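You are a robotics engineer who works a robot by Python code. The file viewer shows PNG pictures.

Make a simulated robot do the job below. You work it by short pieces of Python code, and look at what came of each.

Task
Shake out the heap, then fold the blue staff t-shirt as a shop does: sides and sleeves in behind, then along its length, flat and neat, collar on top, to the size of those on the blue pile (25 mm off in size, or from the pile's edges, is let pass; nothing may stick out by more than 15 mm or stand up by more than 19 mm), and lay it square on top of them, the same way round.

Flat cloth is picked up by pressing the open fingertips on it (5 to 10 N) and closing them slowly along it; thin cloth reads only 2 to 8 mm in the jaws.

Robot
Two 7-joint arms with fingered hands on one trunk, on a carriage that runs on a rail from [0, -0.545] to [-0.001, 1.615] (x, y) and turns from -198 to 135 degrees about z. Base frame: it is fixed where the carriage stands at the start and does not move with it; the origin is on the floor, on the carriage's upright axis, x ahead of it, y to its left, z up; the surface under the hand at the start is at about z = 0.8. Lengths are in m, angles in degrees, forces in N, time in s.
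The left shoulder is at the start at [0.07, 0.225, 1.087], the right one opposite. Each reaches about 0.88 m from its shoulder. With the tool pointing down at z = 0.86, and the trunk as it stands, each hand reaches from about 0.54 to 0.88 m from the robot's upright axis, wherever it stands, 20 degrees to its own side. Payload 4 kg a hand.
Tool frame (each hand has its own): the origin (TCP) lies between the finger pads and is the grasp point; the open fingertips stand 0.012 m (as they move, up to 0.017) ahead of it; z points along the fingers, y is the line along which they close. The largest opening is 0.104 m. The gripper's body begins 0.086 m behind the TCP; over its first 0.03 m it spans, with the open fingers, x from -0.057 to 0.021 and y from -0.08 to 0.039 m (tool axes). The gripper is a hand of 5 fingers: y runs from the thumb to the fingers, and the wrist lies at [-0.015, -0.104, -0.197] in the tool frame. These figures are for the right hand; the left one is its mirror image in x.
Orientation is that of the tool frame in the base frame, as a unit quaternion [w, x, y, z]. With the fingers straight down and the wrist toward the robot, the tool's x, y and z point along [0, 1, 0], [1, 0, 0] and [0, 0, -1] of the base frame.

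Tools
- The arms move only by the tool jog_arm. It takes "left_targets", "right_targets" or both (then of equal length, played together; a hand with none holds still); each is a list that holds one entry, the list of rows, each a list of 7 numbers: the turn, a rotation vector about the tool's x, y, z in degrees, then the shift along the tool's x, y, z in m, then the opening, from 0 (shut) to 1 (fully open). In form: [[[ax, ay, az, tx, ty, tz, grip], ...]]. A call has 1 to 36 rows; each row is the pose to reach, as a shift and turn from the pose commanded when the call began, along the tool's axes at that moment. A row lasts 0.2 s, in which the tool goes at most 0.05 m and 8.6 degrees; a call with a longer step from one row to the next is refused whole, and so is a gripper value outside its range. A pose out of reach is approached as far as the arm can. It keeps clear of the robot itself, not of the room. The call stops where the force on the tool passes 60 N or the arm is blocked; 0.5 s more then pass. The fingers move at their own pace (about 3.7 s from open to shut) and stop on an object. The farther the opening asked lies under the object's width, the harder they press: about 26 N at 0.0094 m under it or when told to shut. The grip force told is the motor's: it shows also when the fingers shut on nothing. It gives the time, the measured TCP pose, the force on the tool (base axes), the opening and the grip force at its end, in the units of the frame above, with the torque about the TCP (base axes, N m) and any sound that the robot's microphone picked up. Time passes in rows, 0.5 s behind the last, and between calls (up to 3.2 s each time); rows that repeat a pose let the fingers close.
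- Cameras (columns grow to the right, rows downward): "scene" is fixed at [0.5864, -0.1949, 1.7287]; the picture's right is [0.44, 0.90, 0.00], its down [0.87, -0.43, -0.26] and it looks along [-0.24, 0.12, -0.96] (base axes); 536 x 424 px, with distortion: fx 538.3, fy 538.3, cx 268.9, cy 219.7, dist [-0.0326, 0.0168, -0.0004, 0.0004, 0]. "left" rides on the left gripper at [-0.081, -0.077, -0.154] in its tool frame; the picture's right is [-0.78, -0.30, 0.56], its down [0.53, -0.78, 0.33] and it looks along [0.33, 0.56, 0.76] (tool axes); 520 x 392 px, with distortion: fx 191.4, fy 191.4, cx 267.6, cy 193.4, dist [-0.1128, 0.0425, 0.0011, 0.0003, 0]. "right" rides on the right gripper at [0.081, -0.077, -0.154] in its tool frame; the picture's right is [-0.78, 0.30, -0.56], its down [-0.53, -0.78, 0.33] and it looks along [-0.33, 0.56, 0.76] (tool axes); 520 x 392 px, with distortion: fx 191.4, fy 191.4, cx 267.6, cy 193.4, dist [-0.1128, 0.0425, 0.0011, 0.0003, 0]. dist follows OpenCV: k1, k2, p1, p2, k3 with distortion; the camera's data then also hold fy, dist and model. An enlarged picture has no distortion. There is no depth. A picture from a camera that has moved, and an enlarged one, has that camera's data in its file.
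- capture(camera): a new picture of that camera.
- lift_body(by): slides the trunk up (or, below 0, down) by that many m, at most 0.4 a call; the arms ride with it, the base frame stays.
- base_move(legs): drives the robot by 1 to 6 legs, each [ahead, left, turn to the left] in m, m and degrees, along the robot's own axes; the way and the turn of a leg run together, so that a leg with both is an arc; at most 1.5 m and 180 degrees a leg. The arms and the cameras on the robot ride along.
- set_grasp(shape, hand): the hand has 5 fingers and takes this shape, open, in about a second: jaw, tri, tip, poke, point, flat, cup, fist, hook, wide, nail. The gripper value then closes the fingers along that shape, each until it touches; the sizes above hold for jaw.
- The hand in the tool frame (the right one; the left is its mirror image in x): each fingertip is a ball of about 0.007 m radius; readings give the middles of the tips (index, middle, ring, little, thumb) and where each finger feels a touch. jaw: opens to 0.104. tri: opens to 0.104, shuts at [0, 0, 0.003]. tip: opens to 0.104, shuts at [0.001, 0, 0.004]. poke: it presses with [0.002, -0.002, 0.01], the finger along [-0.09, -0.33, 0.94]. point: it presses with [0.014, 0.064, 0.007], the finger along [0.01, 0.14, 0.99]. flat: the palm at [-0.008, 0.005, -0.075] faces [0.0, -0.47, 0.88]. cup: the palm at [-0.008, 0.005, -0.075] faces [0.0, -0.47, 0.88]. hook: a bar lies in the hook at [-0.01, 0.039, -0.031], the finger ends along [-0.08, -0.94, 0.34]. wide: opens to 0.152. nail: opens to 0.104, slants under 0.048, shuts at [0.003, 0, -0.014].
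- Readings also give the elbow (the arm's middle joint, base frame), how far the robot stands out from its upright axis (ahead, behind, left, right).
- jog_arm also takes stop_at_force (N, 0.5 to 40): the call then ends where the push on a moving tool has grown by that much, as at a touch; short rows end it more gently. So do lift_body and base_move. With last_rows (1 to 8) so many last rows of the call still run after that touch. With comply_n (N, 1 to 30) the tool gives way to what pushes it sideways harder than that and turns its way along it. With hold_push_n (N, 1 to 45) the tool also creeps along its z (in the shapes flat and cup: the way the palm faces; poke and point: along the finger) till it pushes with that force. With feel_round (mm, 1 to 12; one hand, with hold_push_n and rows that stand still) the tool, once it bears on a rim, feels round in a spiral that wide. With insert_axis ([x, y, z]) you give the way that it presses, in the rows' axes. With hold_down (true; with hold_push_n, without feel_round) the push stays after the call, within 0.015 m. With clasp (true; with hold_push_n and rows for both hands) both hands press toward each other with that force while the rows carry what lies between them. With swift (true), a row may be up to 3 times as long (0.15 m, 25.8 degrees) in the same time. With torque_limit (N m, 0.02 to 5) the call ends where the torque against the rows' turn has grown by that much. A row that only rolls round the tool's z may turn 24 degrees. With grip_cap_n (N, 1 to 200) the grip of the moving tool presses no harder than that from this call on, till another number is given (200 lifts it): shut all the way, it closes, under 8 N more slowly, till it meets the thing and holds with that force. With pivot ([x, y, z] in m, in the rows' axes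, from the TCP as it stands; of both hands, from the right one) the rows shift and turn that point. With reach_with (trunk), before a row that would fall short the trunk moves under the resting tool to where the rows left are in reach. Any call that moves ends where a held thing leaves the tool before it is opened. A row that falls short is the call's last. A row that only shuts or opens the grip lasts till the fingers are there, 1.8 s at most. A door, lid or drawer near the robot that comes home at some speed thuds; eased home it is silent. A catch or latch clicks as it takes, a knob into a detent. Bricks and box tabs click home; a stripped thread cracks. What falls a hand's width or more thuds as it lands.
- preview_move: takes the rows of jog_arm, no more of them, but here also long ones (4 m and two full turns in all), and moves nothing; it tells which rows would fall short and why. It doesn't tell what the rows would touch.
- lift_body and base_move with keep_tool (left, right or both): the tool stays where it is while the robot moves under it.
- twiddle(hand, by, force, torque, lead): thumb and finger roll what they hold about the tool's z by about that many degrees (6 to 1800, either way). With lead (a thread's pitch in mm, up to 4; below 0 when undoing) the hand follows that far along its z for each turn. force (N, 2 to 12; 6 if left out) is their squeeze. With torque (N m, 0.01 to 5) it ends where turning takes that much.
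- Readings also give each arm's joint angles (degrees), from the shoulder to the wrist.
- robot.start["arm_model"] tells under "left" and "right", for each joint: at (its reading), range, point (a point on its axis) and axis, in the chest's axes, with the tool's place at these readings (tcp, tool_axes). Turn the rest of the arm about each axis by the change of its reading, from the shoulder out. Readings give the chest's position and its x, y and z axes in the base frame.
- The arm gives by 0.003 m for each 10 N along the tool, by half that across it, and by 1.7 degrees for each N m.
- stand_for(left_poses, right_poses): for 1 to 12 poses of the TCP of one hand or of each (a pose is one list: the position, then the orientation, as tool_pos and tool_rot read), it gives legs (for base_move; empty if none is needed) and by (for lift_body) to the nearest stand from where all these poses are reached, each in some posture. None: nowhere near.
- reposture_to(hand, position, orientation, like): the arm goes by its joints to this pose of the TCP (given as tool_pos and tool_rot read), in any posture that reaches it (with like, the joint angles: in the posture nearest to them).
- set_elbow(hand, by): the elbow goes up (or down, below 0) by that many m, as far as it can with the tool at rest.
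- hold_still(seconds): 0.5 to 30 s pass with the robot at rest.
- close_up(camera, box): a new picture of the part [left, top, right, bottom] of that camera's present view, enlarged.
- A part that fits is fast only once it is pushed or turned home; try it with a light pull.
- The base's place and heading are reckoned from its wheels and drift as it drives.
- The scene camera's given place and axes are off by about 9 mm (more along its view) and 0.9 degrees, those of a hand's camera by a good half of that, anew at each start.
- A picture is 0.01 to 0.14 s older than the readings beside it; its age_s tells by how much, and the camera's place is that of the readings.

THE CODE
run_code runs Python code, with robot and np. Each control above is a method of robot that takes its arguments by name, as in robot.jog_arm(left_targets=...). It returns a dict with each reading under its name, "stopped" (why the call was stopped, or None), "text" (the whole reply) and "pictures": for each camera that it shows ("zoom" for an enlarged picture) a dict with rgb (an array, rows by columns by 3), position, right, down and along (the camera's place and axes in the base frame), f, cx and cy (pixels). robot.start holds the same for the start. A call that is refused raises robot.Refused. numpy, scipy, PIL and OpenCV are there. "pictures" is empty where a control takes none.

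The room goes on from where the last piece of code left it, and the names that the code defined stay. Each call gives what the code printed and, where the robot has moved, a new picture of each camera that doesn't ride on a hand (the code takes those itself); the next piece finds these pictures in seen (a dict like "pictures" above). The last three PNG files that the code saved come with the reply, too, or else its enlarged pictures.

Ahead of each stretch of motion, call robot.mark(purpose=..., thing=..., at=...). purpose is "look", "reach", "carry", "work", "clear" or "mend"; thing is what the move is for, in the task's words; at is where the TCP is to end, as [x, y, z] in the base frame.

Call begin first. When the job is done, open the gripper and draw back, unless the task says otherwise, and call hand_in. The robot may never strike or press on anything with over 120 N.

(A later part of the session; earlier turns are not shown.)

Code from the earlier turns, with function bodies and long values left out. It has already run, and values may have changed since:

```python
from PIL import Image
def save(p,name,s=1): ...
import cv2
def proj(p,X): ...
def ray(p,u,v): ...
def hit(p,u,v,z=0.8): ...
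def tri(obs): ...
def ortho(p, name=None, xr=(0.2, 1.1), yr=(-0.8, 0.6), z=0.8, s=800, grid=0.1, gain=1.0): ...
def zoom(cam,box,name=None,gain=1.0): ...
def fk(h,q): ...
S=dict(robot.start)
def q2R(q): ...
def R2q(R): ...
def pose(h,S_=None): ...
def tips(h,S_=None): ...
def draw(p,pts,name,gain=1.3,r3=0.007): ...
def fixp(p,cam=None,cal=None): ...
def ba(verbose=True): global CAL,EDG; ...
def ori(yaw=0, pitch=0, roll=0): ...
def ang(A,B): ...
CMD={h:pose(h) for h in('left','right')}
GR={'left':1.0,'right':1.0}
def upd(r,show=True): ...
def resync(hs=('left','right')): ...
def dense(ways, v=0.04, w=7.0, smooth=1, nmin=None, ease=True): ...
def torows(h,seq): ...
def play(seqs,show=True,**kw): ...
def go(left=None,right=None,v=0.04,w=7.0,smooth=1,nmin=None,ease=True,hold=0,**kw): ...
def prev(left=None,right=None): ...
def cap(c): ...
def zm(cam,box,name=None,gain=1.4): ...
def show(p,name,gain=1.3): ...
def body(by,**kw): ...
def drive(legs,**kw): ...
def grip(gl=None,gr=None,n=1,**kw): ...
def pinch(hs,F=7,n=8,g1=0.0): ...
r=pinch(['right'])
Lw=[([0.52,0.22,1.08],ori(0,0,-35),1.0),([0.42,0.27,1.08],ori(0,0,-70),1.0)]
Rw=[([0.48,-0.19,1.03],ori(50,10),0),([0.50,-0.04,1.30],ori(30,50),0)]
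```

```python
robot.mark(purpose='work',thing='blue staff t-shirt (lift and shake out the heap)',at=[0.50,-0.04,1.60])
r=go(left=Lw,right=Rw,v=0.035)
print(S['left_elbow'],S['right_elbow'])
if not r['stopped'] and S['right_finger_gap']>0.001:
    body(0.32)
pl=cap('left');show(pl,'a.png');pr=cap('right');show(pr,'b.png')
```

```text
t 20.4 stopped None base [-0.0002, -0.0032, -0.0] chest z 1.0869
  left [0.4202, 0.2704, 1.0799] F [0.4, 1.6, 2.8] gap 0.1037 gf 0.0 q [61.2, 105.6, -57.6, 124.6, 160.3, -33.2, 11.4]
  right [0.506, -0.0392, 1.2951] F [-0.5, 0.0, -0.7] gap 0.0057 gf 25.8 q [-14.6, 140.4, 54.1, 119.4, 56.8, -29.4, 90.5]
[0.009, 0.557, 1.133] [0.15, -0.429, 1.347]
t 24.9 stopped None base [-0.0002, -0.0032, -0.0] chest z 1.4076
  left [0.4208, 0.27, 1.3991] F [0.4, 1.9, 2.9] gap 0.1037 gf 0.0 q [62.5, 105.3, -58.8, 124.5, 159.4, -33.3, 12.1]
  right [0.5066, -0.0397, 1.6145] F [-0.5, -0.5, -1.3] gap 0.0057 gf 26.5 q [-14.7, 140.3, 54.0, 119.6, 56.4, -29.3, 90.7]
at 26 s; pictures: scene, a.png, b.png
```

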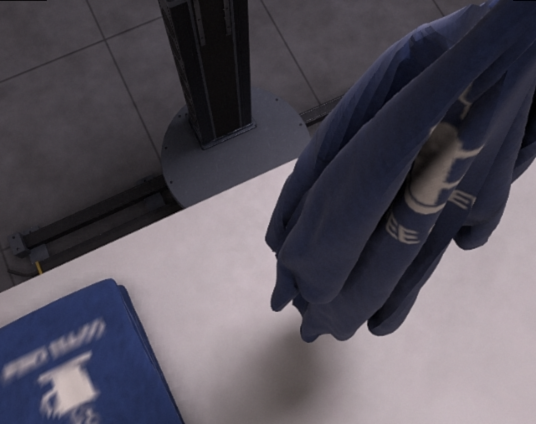

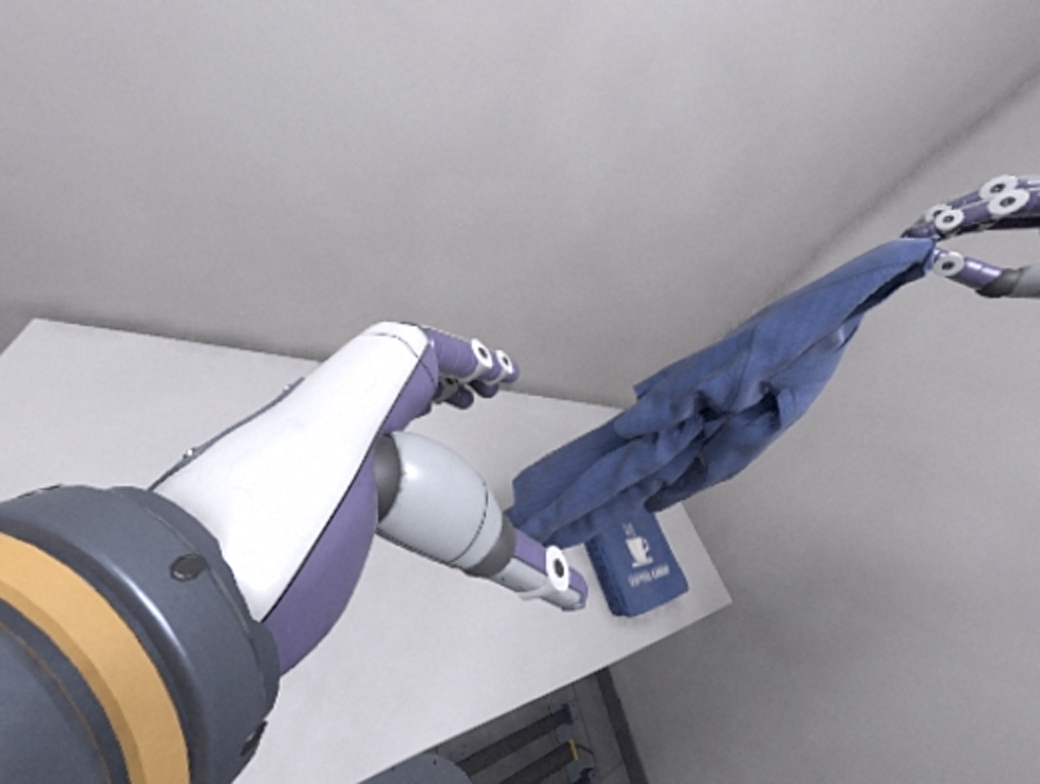

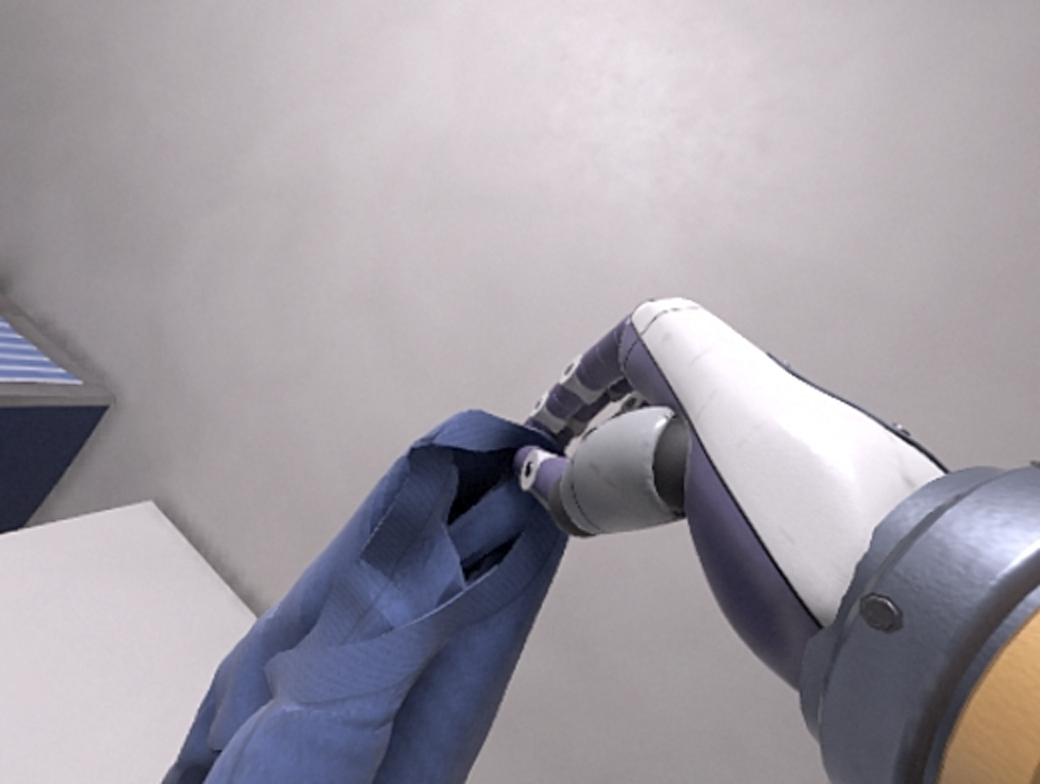

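```python
def level(ps,target,name=None,fov=50,W=900,H=1000,gain=1.5,up=(0,0,1)):
    if isinstance(ps,dict): ps=[ps]
    c=ps[0]['position']; a=np.array(target)-c; a/=np.linalg.norm(a)
    r=np.cross(a,up); r/=np.linalg.norm(r); d=np.cross(a,r)
    f=H/2/np.tan(np.radians(fov/2))
    u,v=np.meshgrid(np.arange(W)-W/2,np.arange(H)-H/2)
    X=c+a+u[...,None]/f*r+v[...,None]/f*d
    out=np.zeros((H,W,3),np.uint8)
    for p in ps:
        uv=np.nan_to_num(proj(p,X),nan=-10).astype(np.float32)
        im=cv2.remap(p['rgb'],uv[...,0],uv[...,1],cv2.INTER_CUBIC,borderMode=cv2.BORDER_REPLICATE)
        h,w=p['rgb'].shape[:2]; m=(uv[...,0]>=0)&(uv[...,0]<=w-1)&(uv[...,1]>=0)&(uv[...,1]<=h-1)
        out[m]=im[m]
    out=(255*(out/255.)**(1/gain)).astype(np.uint8)
    if name: Image.fromarray(out).save(name)
    return dict(rgb=out,position=c,right=r,down=d,along=a,f=f,cx=W/2,cy=H/2)
def tiles(cam,box=None,n=(2,2)):
    base=cap(cam); h,w=base['rgb'].shape[:2]; box=box or [0,0,w,h]
    out=[base]; xs=np.linspace(box[0],box[2],n[0]+1); ys=np.linspace(box[1],box[3],n[1]+1)
    for i in range(n[0]):
        for j in range(n[1]):
            out.append(zm(cam,[max(0,xs[i]-6),max(0,ys[j]-6),min(w,xs[i+1]+6),min(h,ys[j+1]+6)]))
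    return out
TL=tiles('left',[240,100,490,310]);VL=level(TL,[0.5,-0.04,1.35],'a.png',fov=85)
TRr=tiles('right',[70,190,300,392]);VR=level(TRr,[0.5,-0.02,1.5],'b.png',fov=75)
zs=zm('scene',[250,0,536,350],'c.png',1.9)
zpile_s=zm('scene',[0,260,200,424]); zpile_l=zm('left',[280,235,375,320])
```

```text
at 26 s; pictures: a.png, b.png, c.png
```

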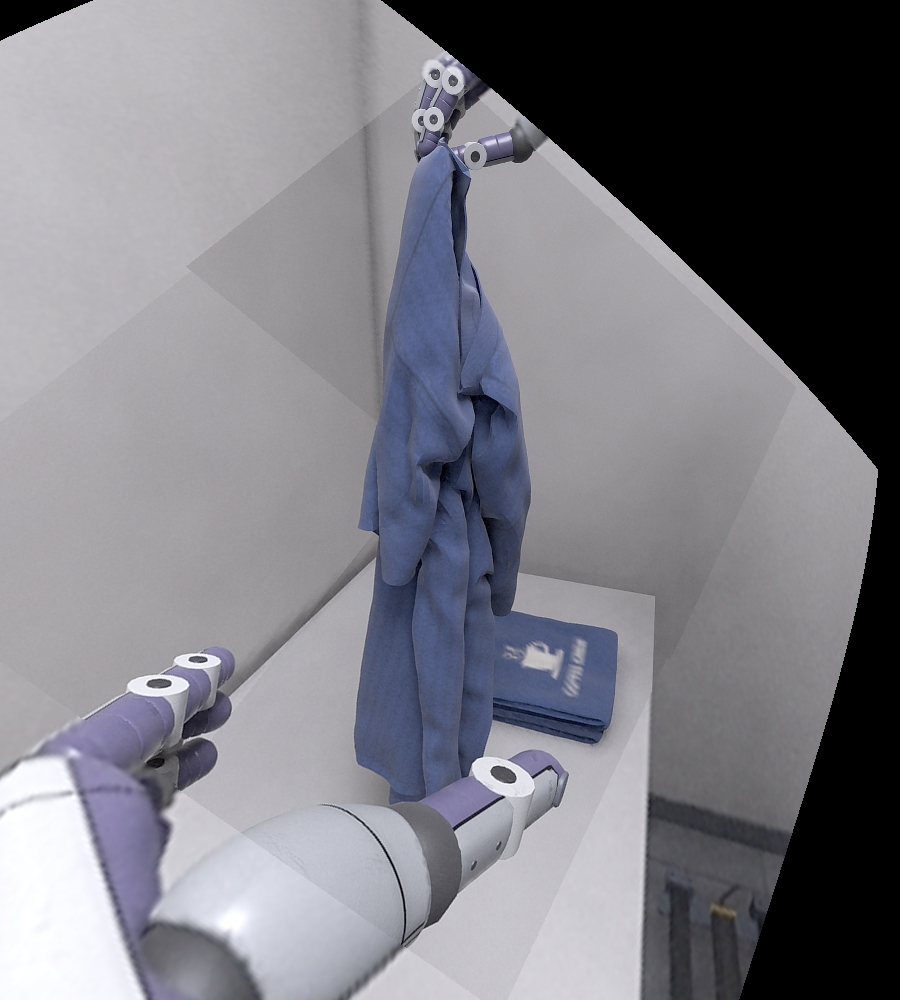

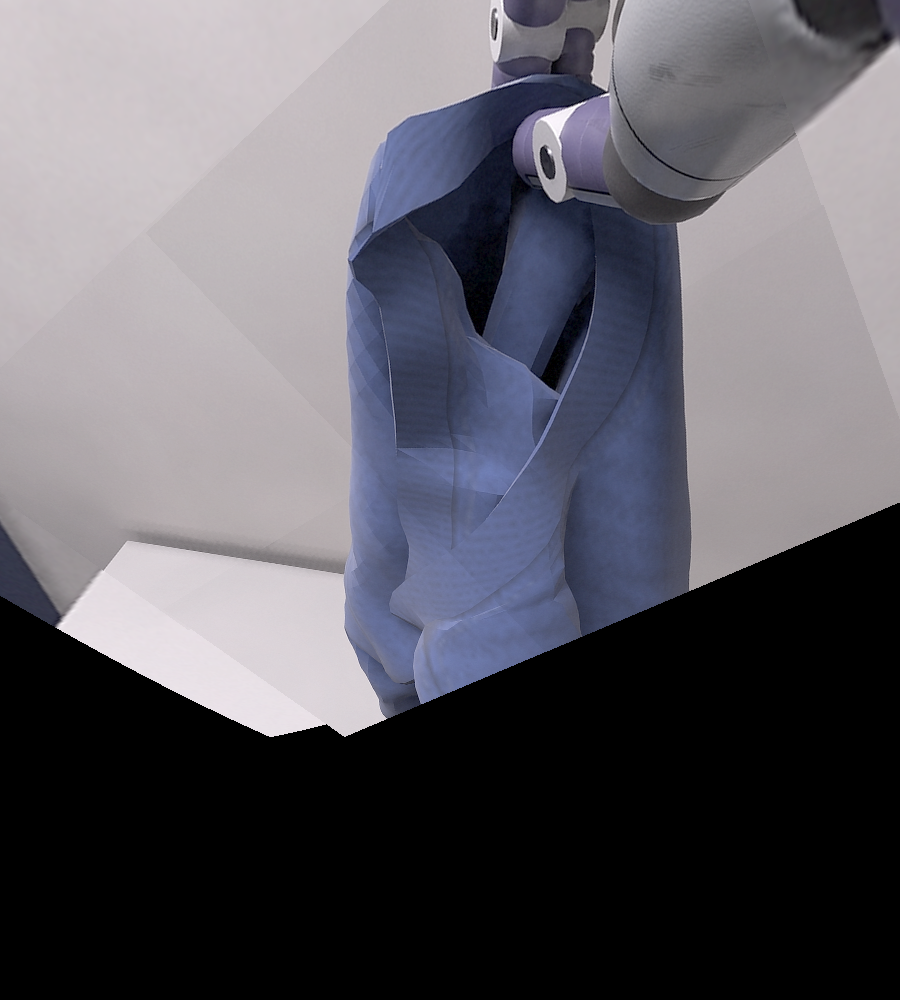

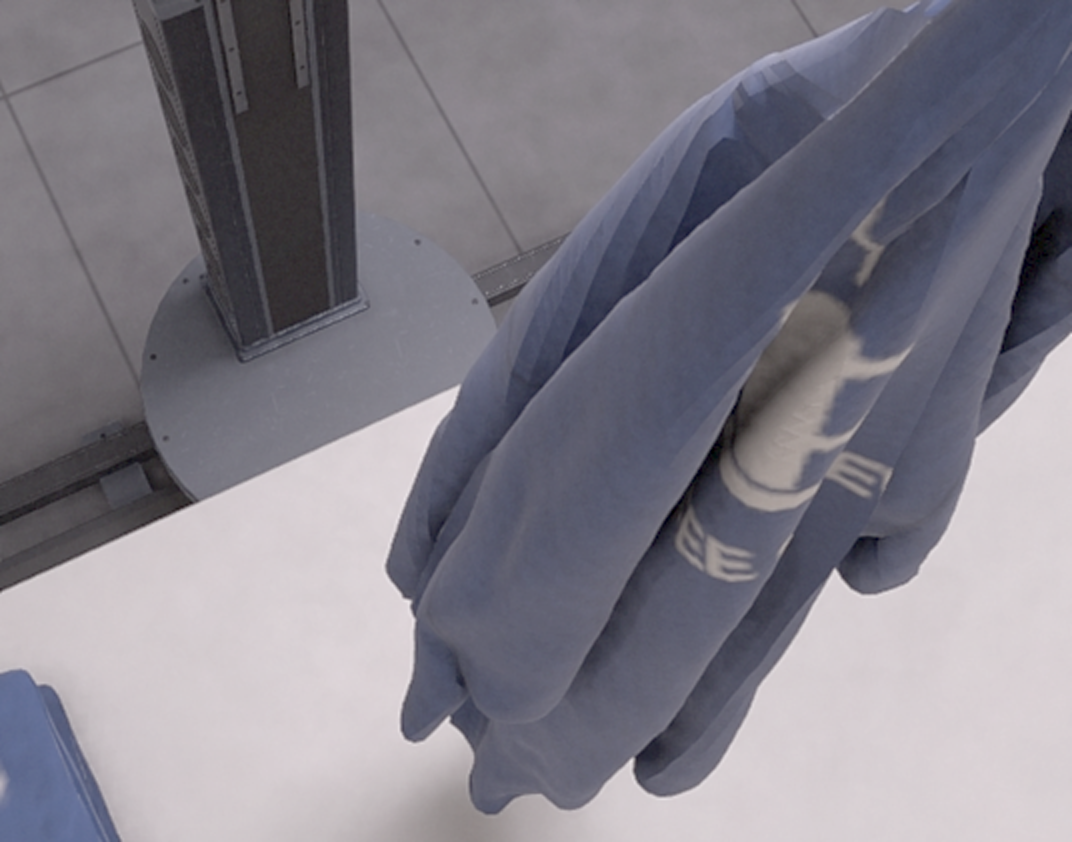

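```python
TL2=tiles('left',[320,110,480,240],(2,2));VL2=level(TL2,[0.52,0.0,1.47],'a.png',fov=48,gain=1.3)
TR2=tiles('right',[70,280,220,392],(1,1));VR2=level(TRr+TR2[1:],[0.5,0.0,1.46],'b.png',fov=45,gain=1.3)
zs2=zm('scene',[420,20,536,270],'c.png',2.0)
```

```text
at 26 s; pictures: a.png, b.png, c.png
```

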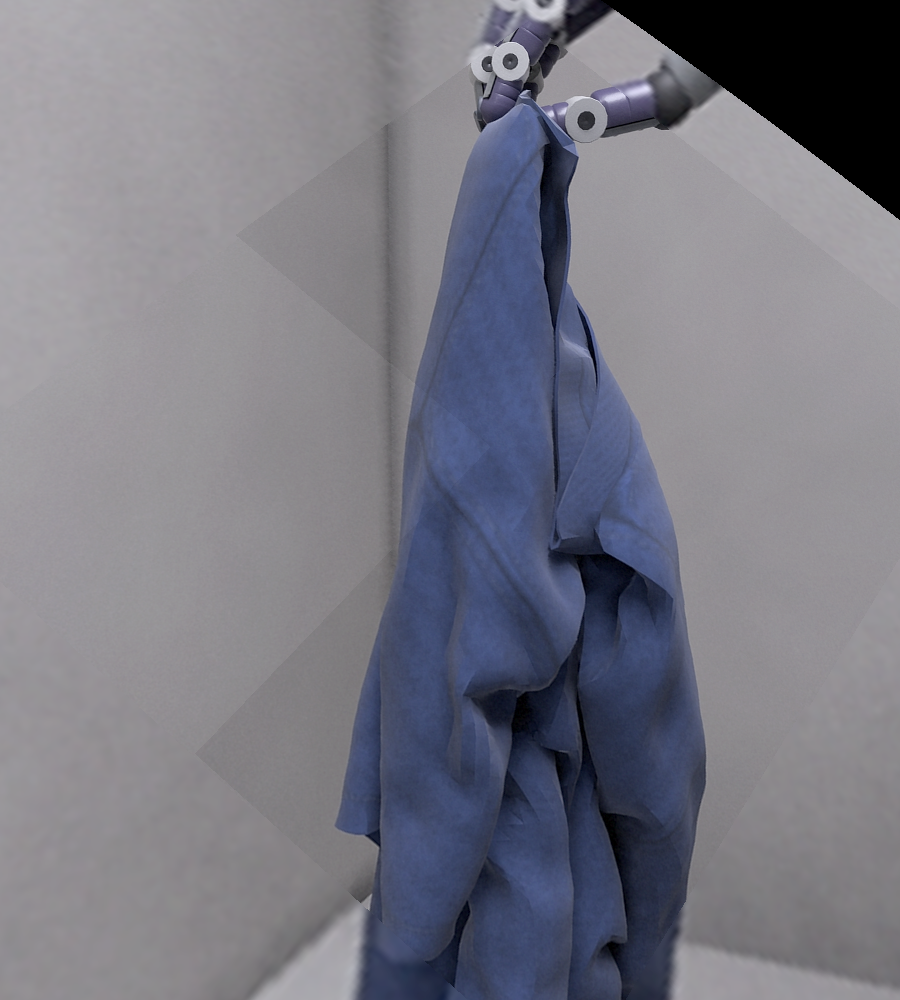

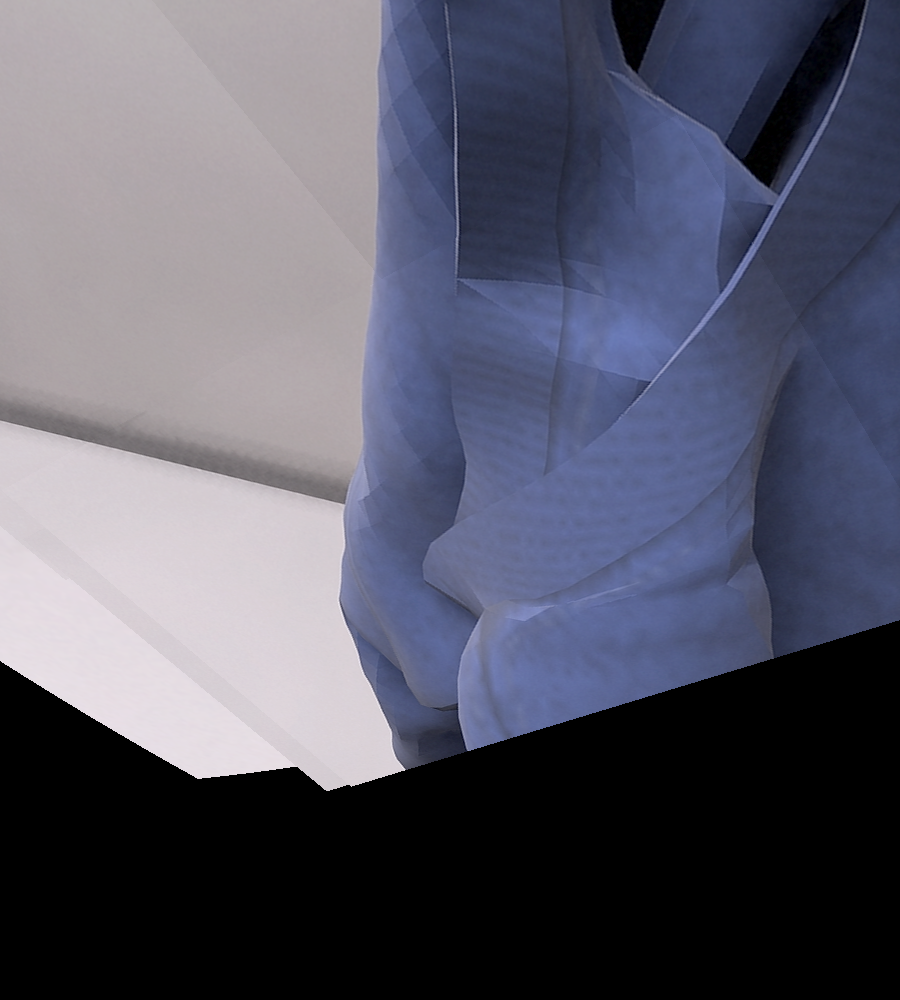

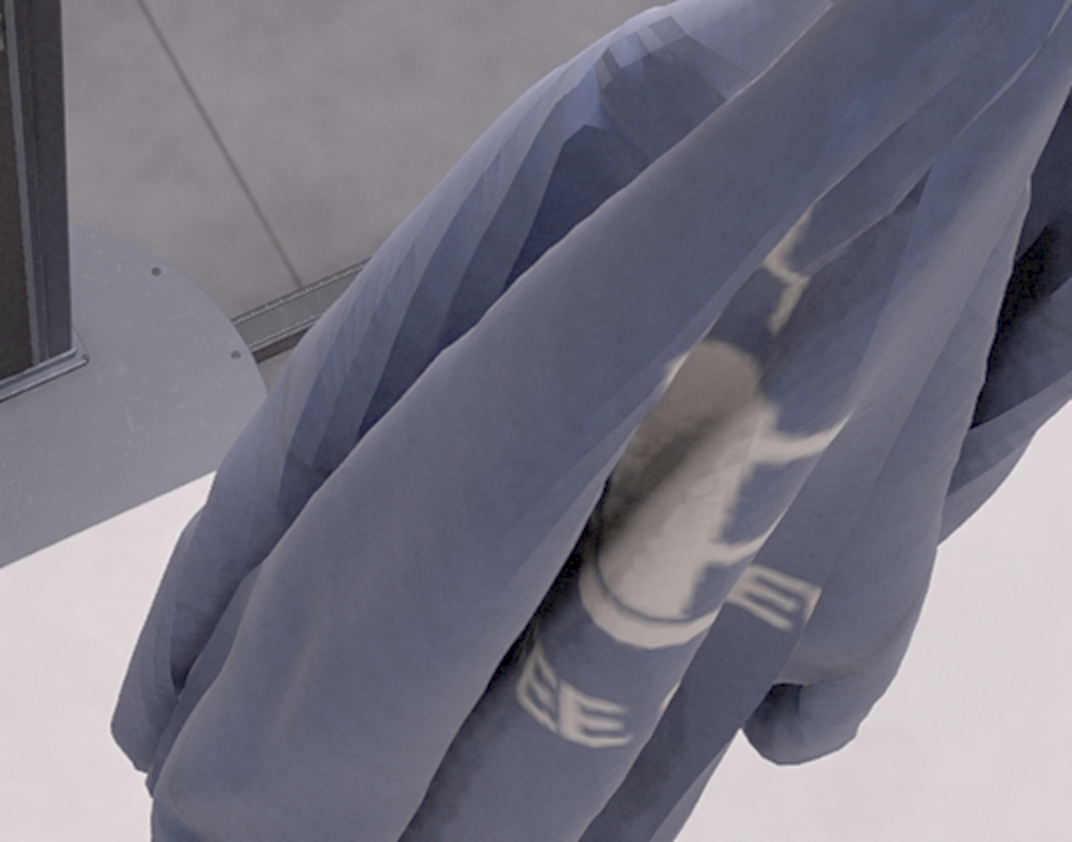

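```python
print('R HPS',tri([(VL2,555,548),(VR2,425,570)]))
print('L HPS',tri([(VL2,576,153),(VR,350,260)]))
print('bulge',tri([(VL2,545,688),(VR2,440,708)]))
print('bulge2',tri([(VL2,465,692),(VR2,340,600)]))
def along(p,u,v,ts):
    d=ray(p,u,v); return [p['position']+t*d for t in ts]
for X in along(VL2,418,415,np.arange(0.38,0.5,0.01)): print(X.round(3),proj(VR2,X).round(0),proj(VR,X).round(0),(2*proj(zs2,X)).round(0))
```

```text
R HPS (array([ 4.79850769e-01, -6.74095396e-04,  1.45595920e+00]), [np.float64(0.002371398150818683), np.float64(0.0023713981508188347)])
L HPS (array([ 0.47278125, -0.00197483,  1.59547845]), [np.float64(0.0004926670668878331), np.float64(0.0004926670668878748)])
bulge (array([ 0.48291444, -0.00270472,  1.40072466]), [np.float64(0.001232323896682225), np.float64(0.001232323896682063)])
bulge2 (array([0.50175725, 0.03055264, 1.40679456]), [np.float64(0.0016855915283976917), np.float64(0.0016855915283975423)])
[0.512 0.045 1.505] [259. 262.] [288. 447.] [1315.   22.]
[0.516 0.036 1.505] [308. 261.] [315. 444.] [1283.   68.]
[0.52  0.027 1.504] [357. 259.] [341. 441.] [1250.  114.]
[0.525 0.018 1.503] [404. 258.] [367. 439.] [1216.  160.]
[0.529 0.009 1.503] [452. 256.] [392. 436.] [1182.  207.]
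[ 0.533 -0.     1.502] [499. 255.] [417. 434.] [1148.  255.]
[ 0.538 -0.009  1.501] [545. 253.] [442. 432.] [1113.  303.]
[ 0.542 -0.018  1.501] [591. 252.] [466. 429.] [1079.  351.]
[ 0.547 -0.027  1.5  ] [636. 250.] [489. 427.] [1043.  401.]
[ 0.551 -0.036  1.499] [681. 249.] [513. 425.] [1007.  450.]
[ 0.555 -0.045  1.499] [725. 247.] [535. 422.] [971. 500.]
[ 0.56  -0.054  1.498] [769. 246.] [558. 420.] [935. 551.]
at 26 s; pictures: none, as the robot has not moved
```

```python
def az(a,el=0): 
    a=np.radians(a);el=np.radians(el); return np.array([np.cos(a)*np.cos(el),np.sin(a)*np.cos(el),np.sin(el)])
Rg=ori(-35,0,-80); print(Rg.round(2))
tgt=np.array([0.527,0.015,1.503])
Lw=[(tgt-0.09*Rg[:,2],Rg,0.6)]
prev(left=Lw+[(tgt+0.02*Rg[:,2],Rg,0.6)])
robot.mark(purpose='reach',thing='blue staff t-shirt (left shoulder)',at=list(tgt))
r=go(left=Lw)
TL3=tiles('left',[230,100,450,330],(2,2));VL3=level(TL3,tgt,'a.png',fov=70,gain=1.3)
TR3=tiles('right',[70,190,300,392]);VR3=level(TR3,[0.5,0.02,1.52],'b.png',fov=70)
```

```text
[[ 0.1   0.82 -0.56]
 [ 0.14 -0.57 -0.81]
 [-0.98  0.   -0.17]]
every row is in reach
left fingertips at the last pose, as now bent (base frame): [[0.56, -0.038, 1.505], [0.562, -0.037, 1.488], [0.567, -0.032, 1.472], [0.577, -0.012, 1.461], [0.466, 0.031, 1.5]]
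t 28.6 stopped None base [-0.0002, -0.0032, -0.0] chest z 1.4066
  left [0.5777, 0.0871, 1.5187] F [-0.4, 1.7, 3.7] gap 0.0601 gf 0.0 q [84.3, 38.6, -54.6, 71.9, 141.5, -68.3, 29.2]
  right [0.5062, -0.0395, 1.6149] F [-0.5, -0.2, -1.1] gap 0.0057 gf 25.7 q [-14.5, 140.4, 53.9, 119.4, 56.8, -29.2, 90.5]
at 29 s; pictures: scene, a.png, b.png
```

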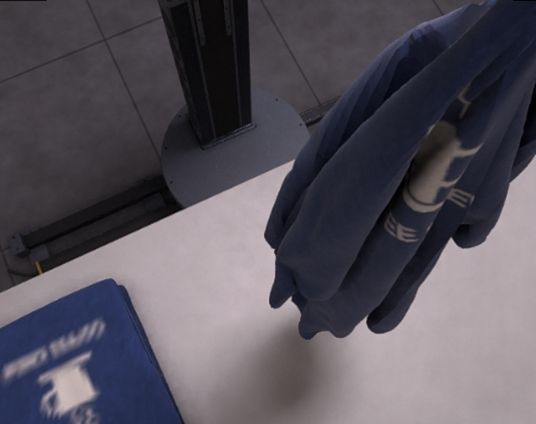

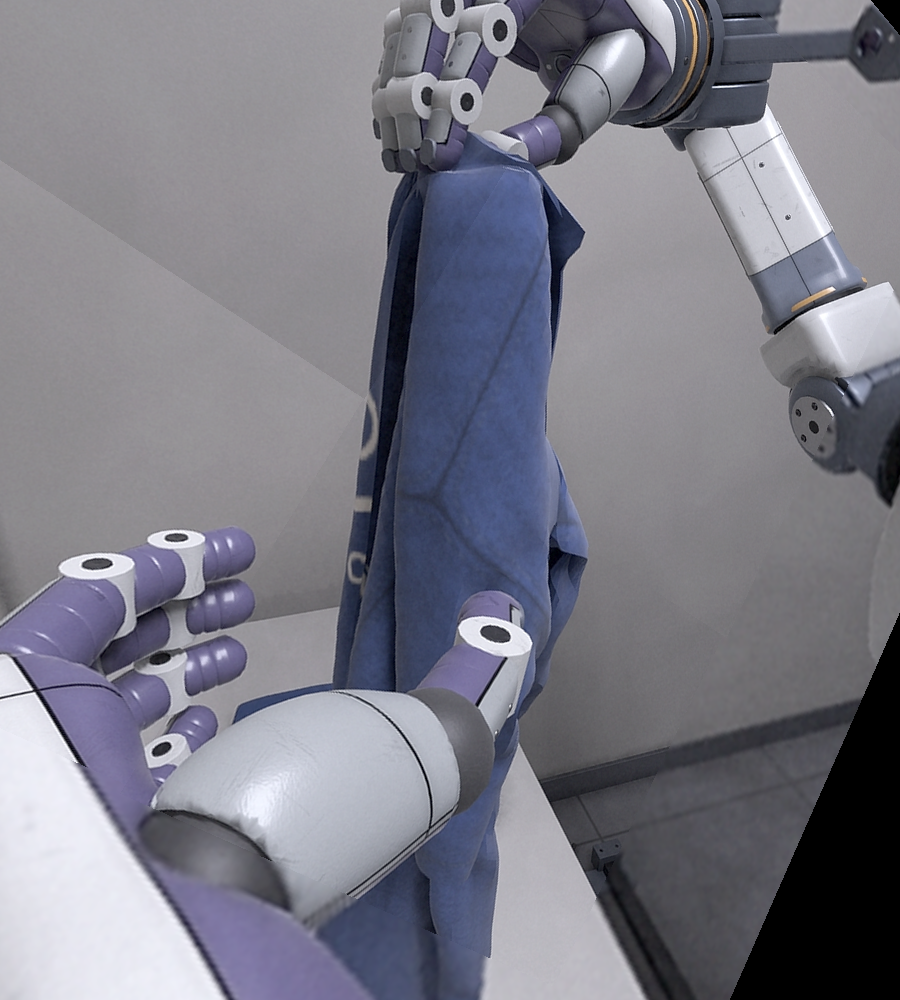

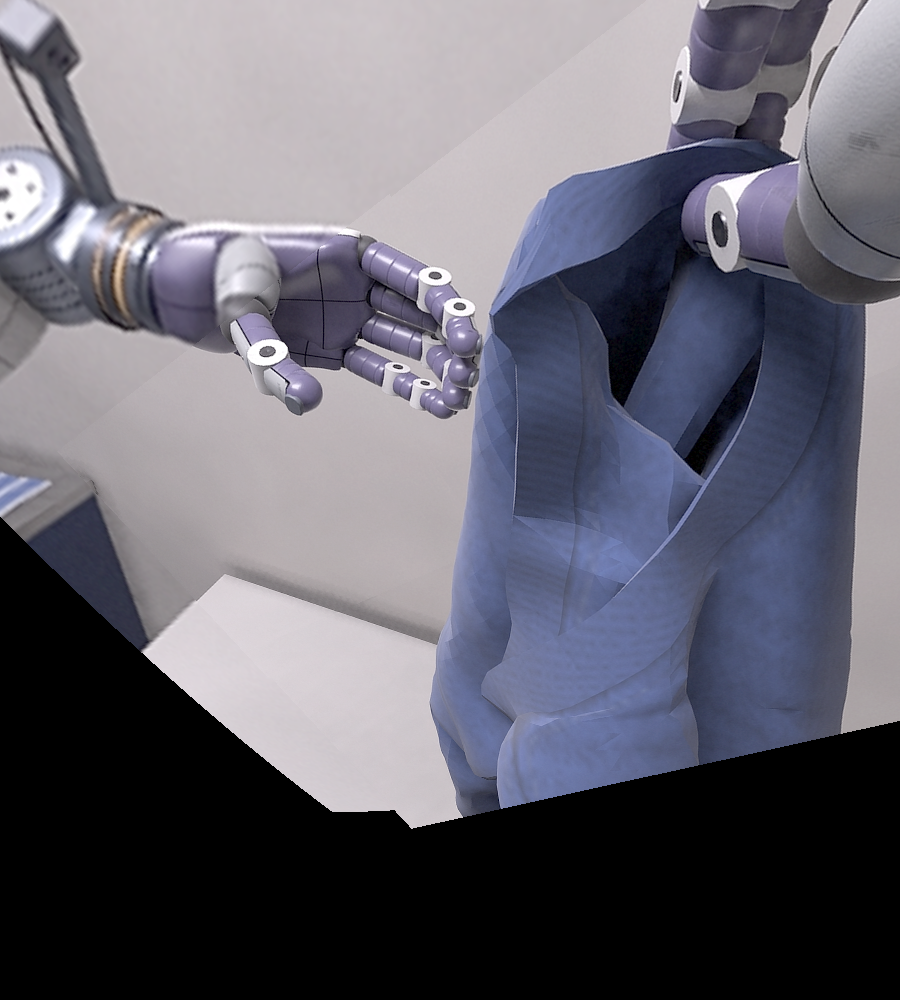

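```python
print('junction',tri([(VL2,418,418),(VL3,440,495)]))
print('L HPS',tri([(VL2,576,153),(VL3,585,233),(VR3,493,315)]))
print('R HPS',tri([(VL2,555,548),(VL3,583,556),(VR3,485,690)]))
for X in along(VL3,440,495,np.arange(0.24,0.31,0.01)): print(X.round(3),proj(VL2,X).round(0),proj(VR3,X).round(0))
for u in (398,548):
  print([X.round(3) for X in along(VL3,u,495,[0.28,0.29,0.30])])
print(VL3['position'],VL3['along'])
```

```text
junction (array([0.52911253, 0.00836303, 1.5017745 ]), [np.float64(0.0003511342400473522), np.float64(0.00035113424004727206)])
L HPS (array([ 0.47243401, -0.00170223,  1.59466473]), [np.float64(0.000295209493342527), np.float64(0.0013348551291437125), np.float64(0.0011143739133951433)])
R HPS (array([0.47259675, 0.00309413, 1.45985498]), [np.float64(0.005699518584235853), np.float64(0.009545659437061602), np.float64(0.008140922325883352)])
[0.537 0.037 1.518] [362. 377.] [449. 439.]
[0.535 0.028 1.513] [380. 389.] [467. 458.]
[0.532 0.02  1.508] [397. 401.] [486. 477.]
[0.53  0.011 1.504] [413. 412.] [505. 497.]
[0.527 0.003 1.499] [429. 423.] [524. 517.]
[ 0.525 -0.006  1.495] [444. 434.] [544. 537.]
[ 0.522 -0.014  1.49 ] [459. 444.] [564. 557.]
[ 0.52  -0.023  1.485] [474. 454.] [584. 578.]
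[array([ 5.430e-01, -1.000e-03,  1.499e+00]), array([ 0.541, -0.01 ,  1.495]), array([ 0.539, -0.019,  1.49 ])]
[array([0.488, 0.017, 1.5  ]), array([0.484, 0.009, 1.496]), array([4.800e-01, 1.000e-03, 1.491e+00])]
[0.59647812 0.24157252 1.62820605] [-0.25921988 -0.84533235 -0.46713838]
at 29 s; pictures: none, as the robot has not moved
```

```python
J=np.array([0.528,0.008,1.505]); g=J+0.021*Rg[:,2]
robot.mark(purpose='reach',thing='blue staff t-shirt (left shoulder)',at=list(g))
r=go(left=[(J-0.03*Rg[:,2],Rg,0.68),(g,Rg,0.68)],v=0.025)
za_=zm('left',[200,130,370,320],'a.png',1.3)
r=grip(gl=0,n=3)
zb_=zm('left',[200,130,370,320],'b.png',1.3)
show(cap('right'),'c.png')
```

```text
t 31.0 stopped None base [-0.0002, -0.0032, -0.0] chest z 1.4068
  left [0.5161, -0.0089, 1.5014] F [-0.2, 1.7, 3.9] gap 0.0718 gf 0.1 q [82.1, 38.2, -58.5, 92.1, 135.1, -49.9, 39.7]
  right [0.506, -0.0397, 1.6151] F [-0.2, -0.2, -0.9] gap 0.0057 gf 25.9 q [-14.5, 140.4, 53.9, 119.4, 56.7, -29.2, 90.6]
t 35.2 stopped None base [-0.0002, -0.0032, -0.0] chest z 1.4068
  left [0.5161, -0.0087, 1.5017] F [-0.3, 1.9, 3.8] gap 0.0 gf 26.1 q [82.1, 38.2, -58.4, 92.0, 135.1, -49.9, 39.7]
  right [0.5061, -0.0396, 1.615] F [-0.2, -0.1, -1.0] gap 0.0057 gf 26.0 q [-14.5, 140.4, 53.9, 119.5, 56.7, -29.2, 90.6]
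at 36 s; pictures: scene, a.png, b.png, c.png
```

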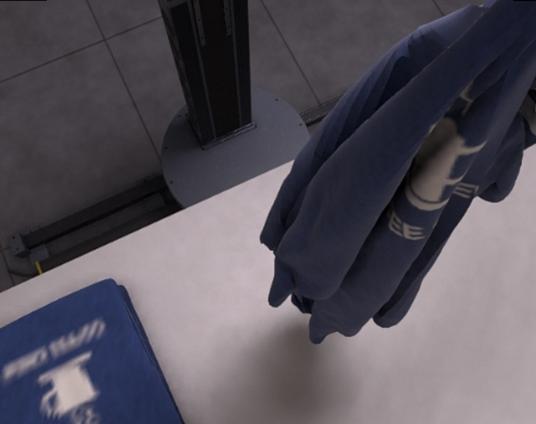

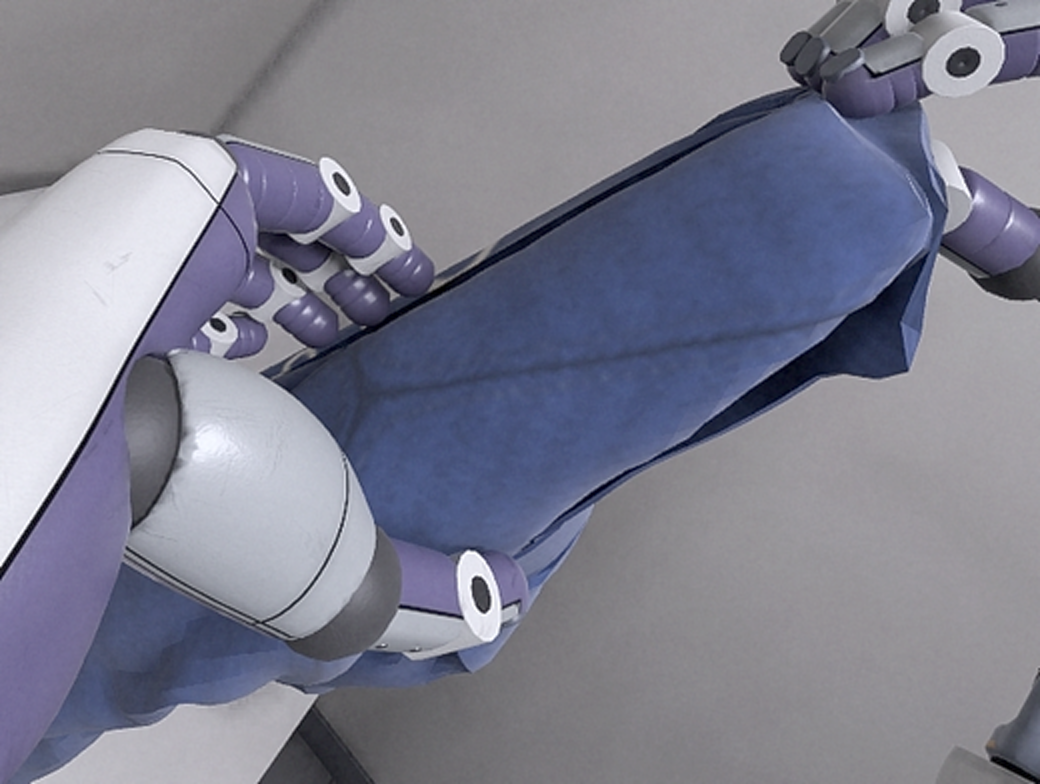

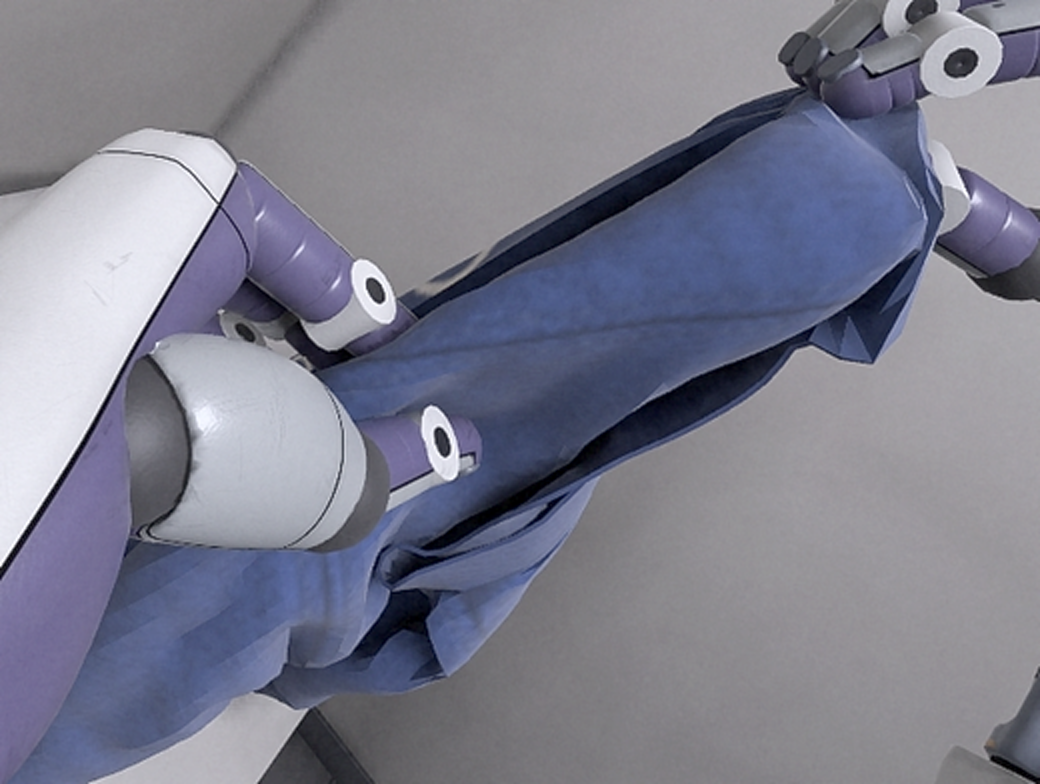

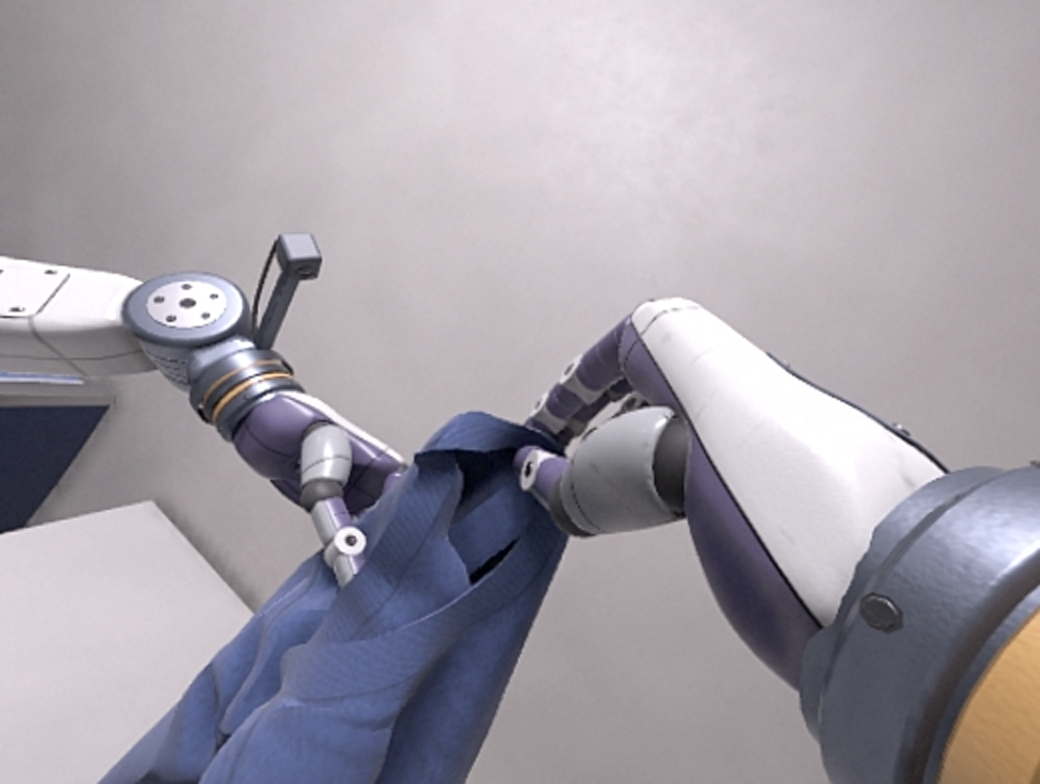

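```python
print(S['left_fingertips'],[k for k in S if 'touch' in k])
Lw=[([0.515,0.045,1.56],ori(-30,5,-68),0),([0.51,0.085,1.63],ori(-25,15,-50),0),([0.505,0.11,1.665],ori(-20,25,-38),0)]
Rw=[([0.505,-0.035,1.615],ori(30,52),0),([0.502,-0.01,1.605],ori(30,55),0),([0.50,0.035,1.59],ori(30,60),0)]
prev(left=Lw,right=Rw)
robot.mark(purpose='work',thing='blue staff t-shirt (pass it to the left shoulder hold)',at=[0.505,0.11,1.665])
r=go(left=Lw,right=Rw,v=0.025)
print(S['left_fingertips'])
show(cap('left'),'a.png');show(cap('right'),'b.png')
```

```text
[[-0.0061, 0.0039, 0.0048], [0.0112, 0.0036, 0.0042], [0.0276, -0.0004, 0.0], [0.0425, 0.0021, -0.012], [-0.0006, -0.0079, 0.0043]] []
every row is in reach
left fingertips at the last pose, as now bent (base frame): [[0.506, 0.101, 1.667], [0.514, 0.113, 1.658], [0.519, 0.128, 1.65], [0.528, 0.146, 1.651], [0.498, 0.11, 1.659]]
right fingertips at the last pose, as now bent (base frame): [[0.507, 0.041, 1.599], [0.513, 0.03, 1.599], [0.517, 0.013, 1.595], [0.515, -0.004, 1.603], [0.5, 0.033, 1.589]]
t 38.3 stopped None base [-0.0002, -0.0032, -0.0] chest z 1.4067
  left [0.5046, 0.1104, 1.665] F [0.4, 0.8, -0.6] gap 0.0 gf 26.7 q [116.3, 48.7, -61.3, 92.3, 108.2, -64.6, 42.8]
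  right [0.4989, 0.0357, 1.5909] F [-0.6, 0.2, 1.3] gap 0.0057 gf 26.3 q [-33.1, 146.6, 70.3, 125.4, 28.3, -51.6, 110.8]
[[-0.0056, 0.0047, 0.0046], [0.0103, 0.0017, 0.004], [0.0276, -0.0004, 0.0], [0.0425, 0.0021, -0.012], [-0.0004, -0.0085, 0.0044]]
at 39 s; pictures: scene, a.png, b.png
```

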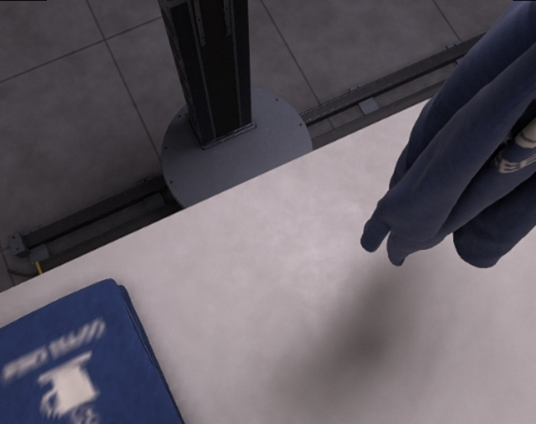

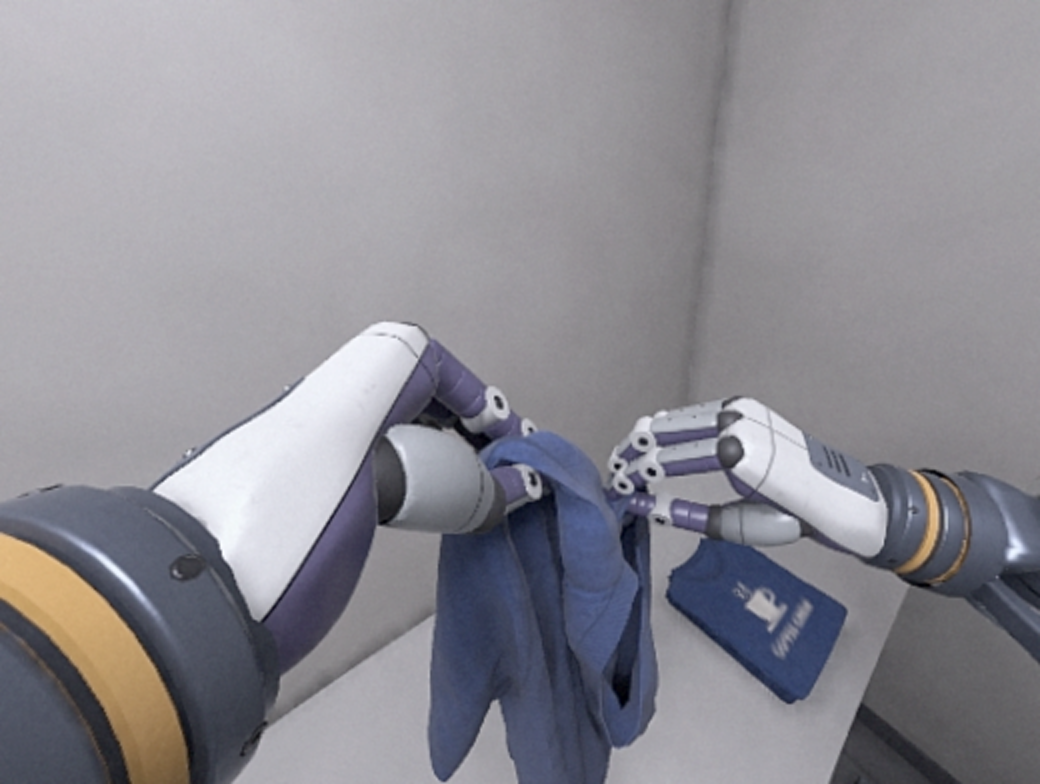

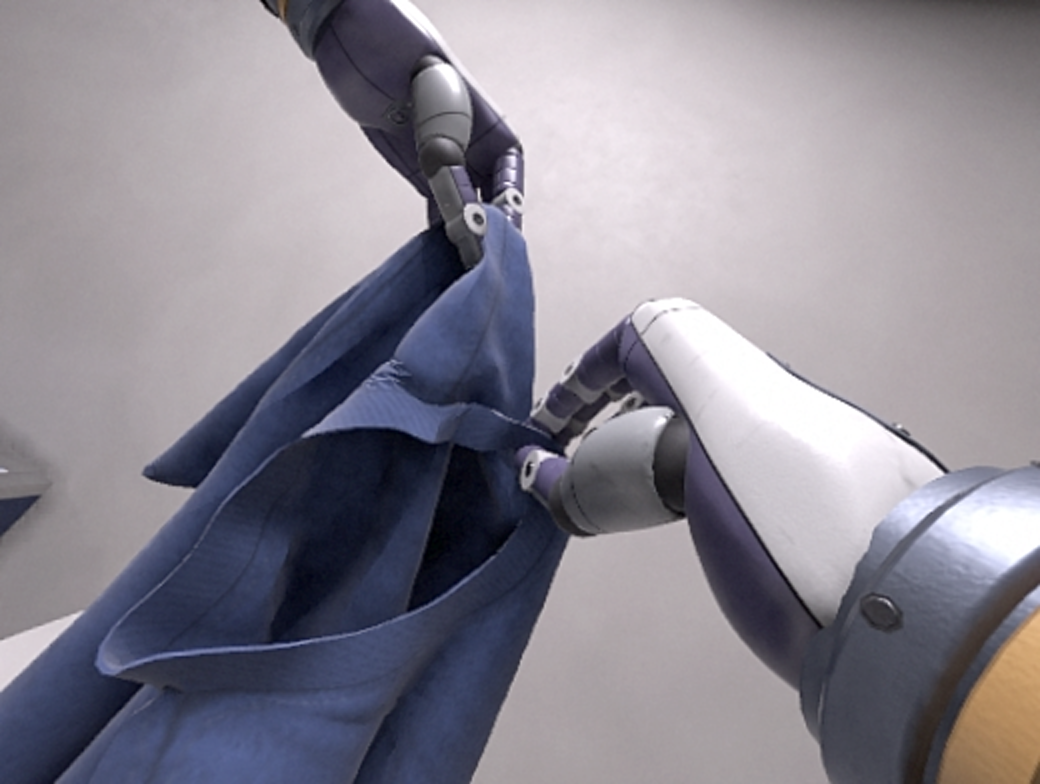

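```python
p0,R0=CMD['right']
Rw=[(p0,R0,0.25),(p0-0.05*R0[:,2]+[0,-0.01,-0.02],R0,0.45),([0.45,-0.08,1.47],ori(20,35,35),0.6),([0.46,-0.11,1.34],ori(5,0,75),0.68)]
prev(right=Rw)
robot.mark(purpose='reach',thing='blue staff t-shirt (right shoulder)',at=[0.48,0.05,1.30])
r=go(right=Rw,v=0.035)
TL4=tiles('left',[180,180,400,392],(2,2));VL4=level(TL4,[0.49,0.07,1.35],'a.png',fov=60,gain=1.3)
TR4=tiles('right',[0,60,330,392]);VR4=level(TR4,[0.49,0.07,1.38],'b.png',fov=80)
```

```text
every row is in reach
right fingertips at the last pose, as now bent (base frame): [[0.471, -0.104, 1.34], [0.471, -0.108, 1.329], [0.466, -0.115, 1.313], [0.469, -0.131, 1.303], [0.457, -0.11, 1.339]]
t 46.6 stopped None base [-0.0002, -0.0032, -0.0] chest z 1.4067
  left [0.5054, 0.1096, 1.6649] F [0.5, 1.4, 0.0] gap 0.0 gf 26.0 q [116.3, 48.6, -61.2, 92.2, 108.3, -64.5, 42.8]
  right [0.4597, -0.1098, 1.3403] F [-0.8, -0.5, 0.9] gap 0.0689 gf 0.0 q [-44.4, 111.0, 31.5, 130.1, 68.0, 9.8, 104.0]
at 48 s; pictures: scene, a.png, b.png
```

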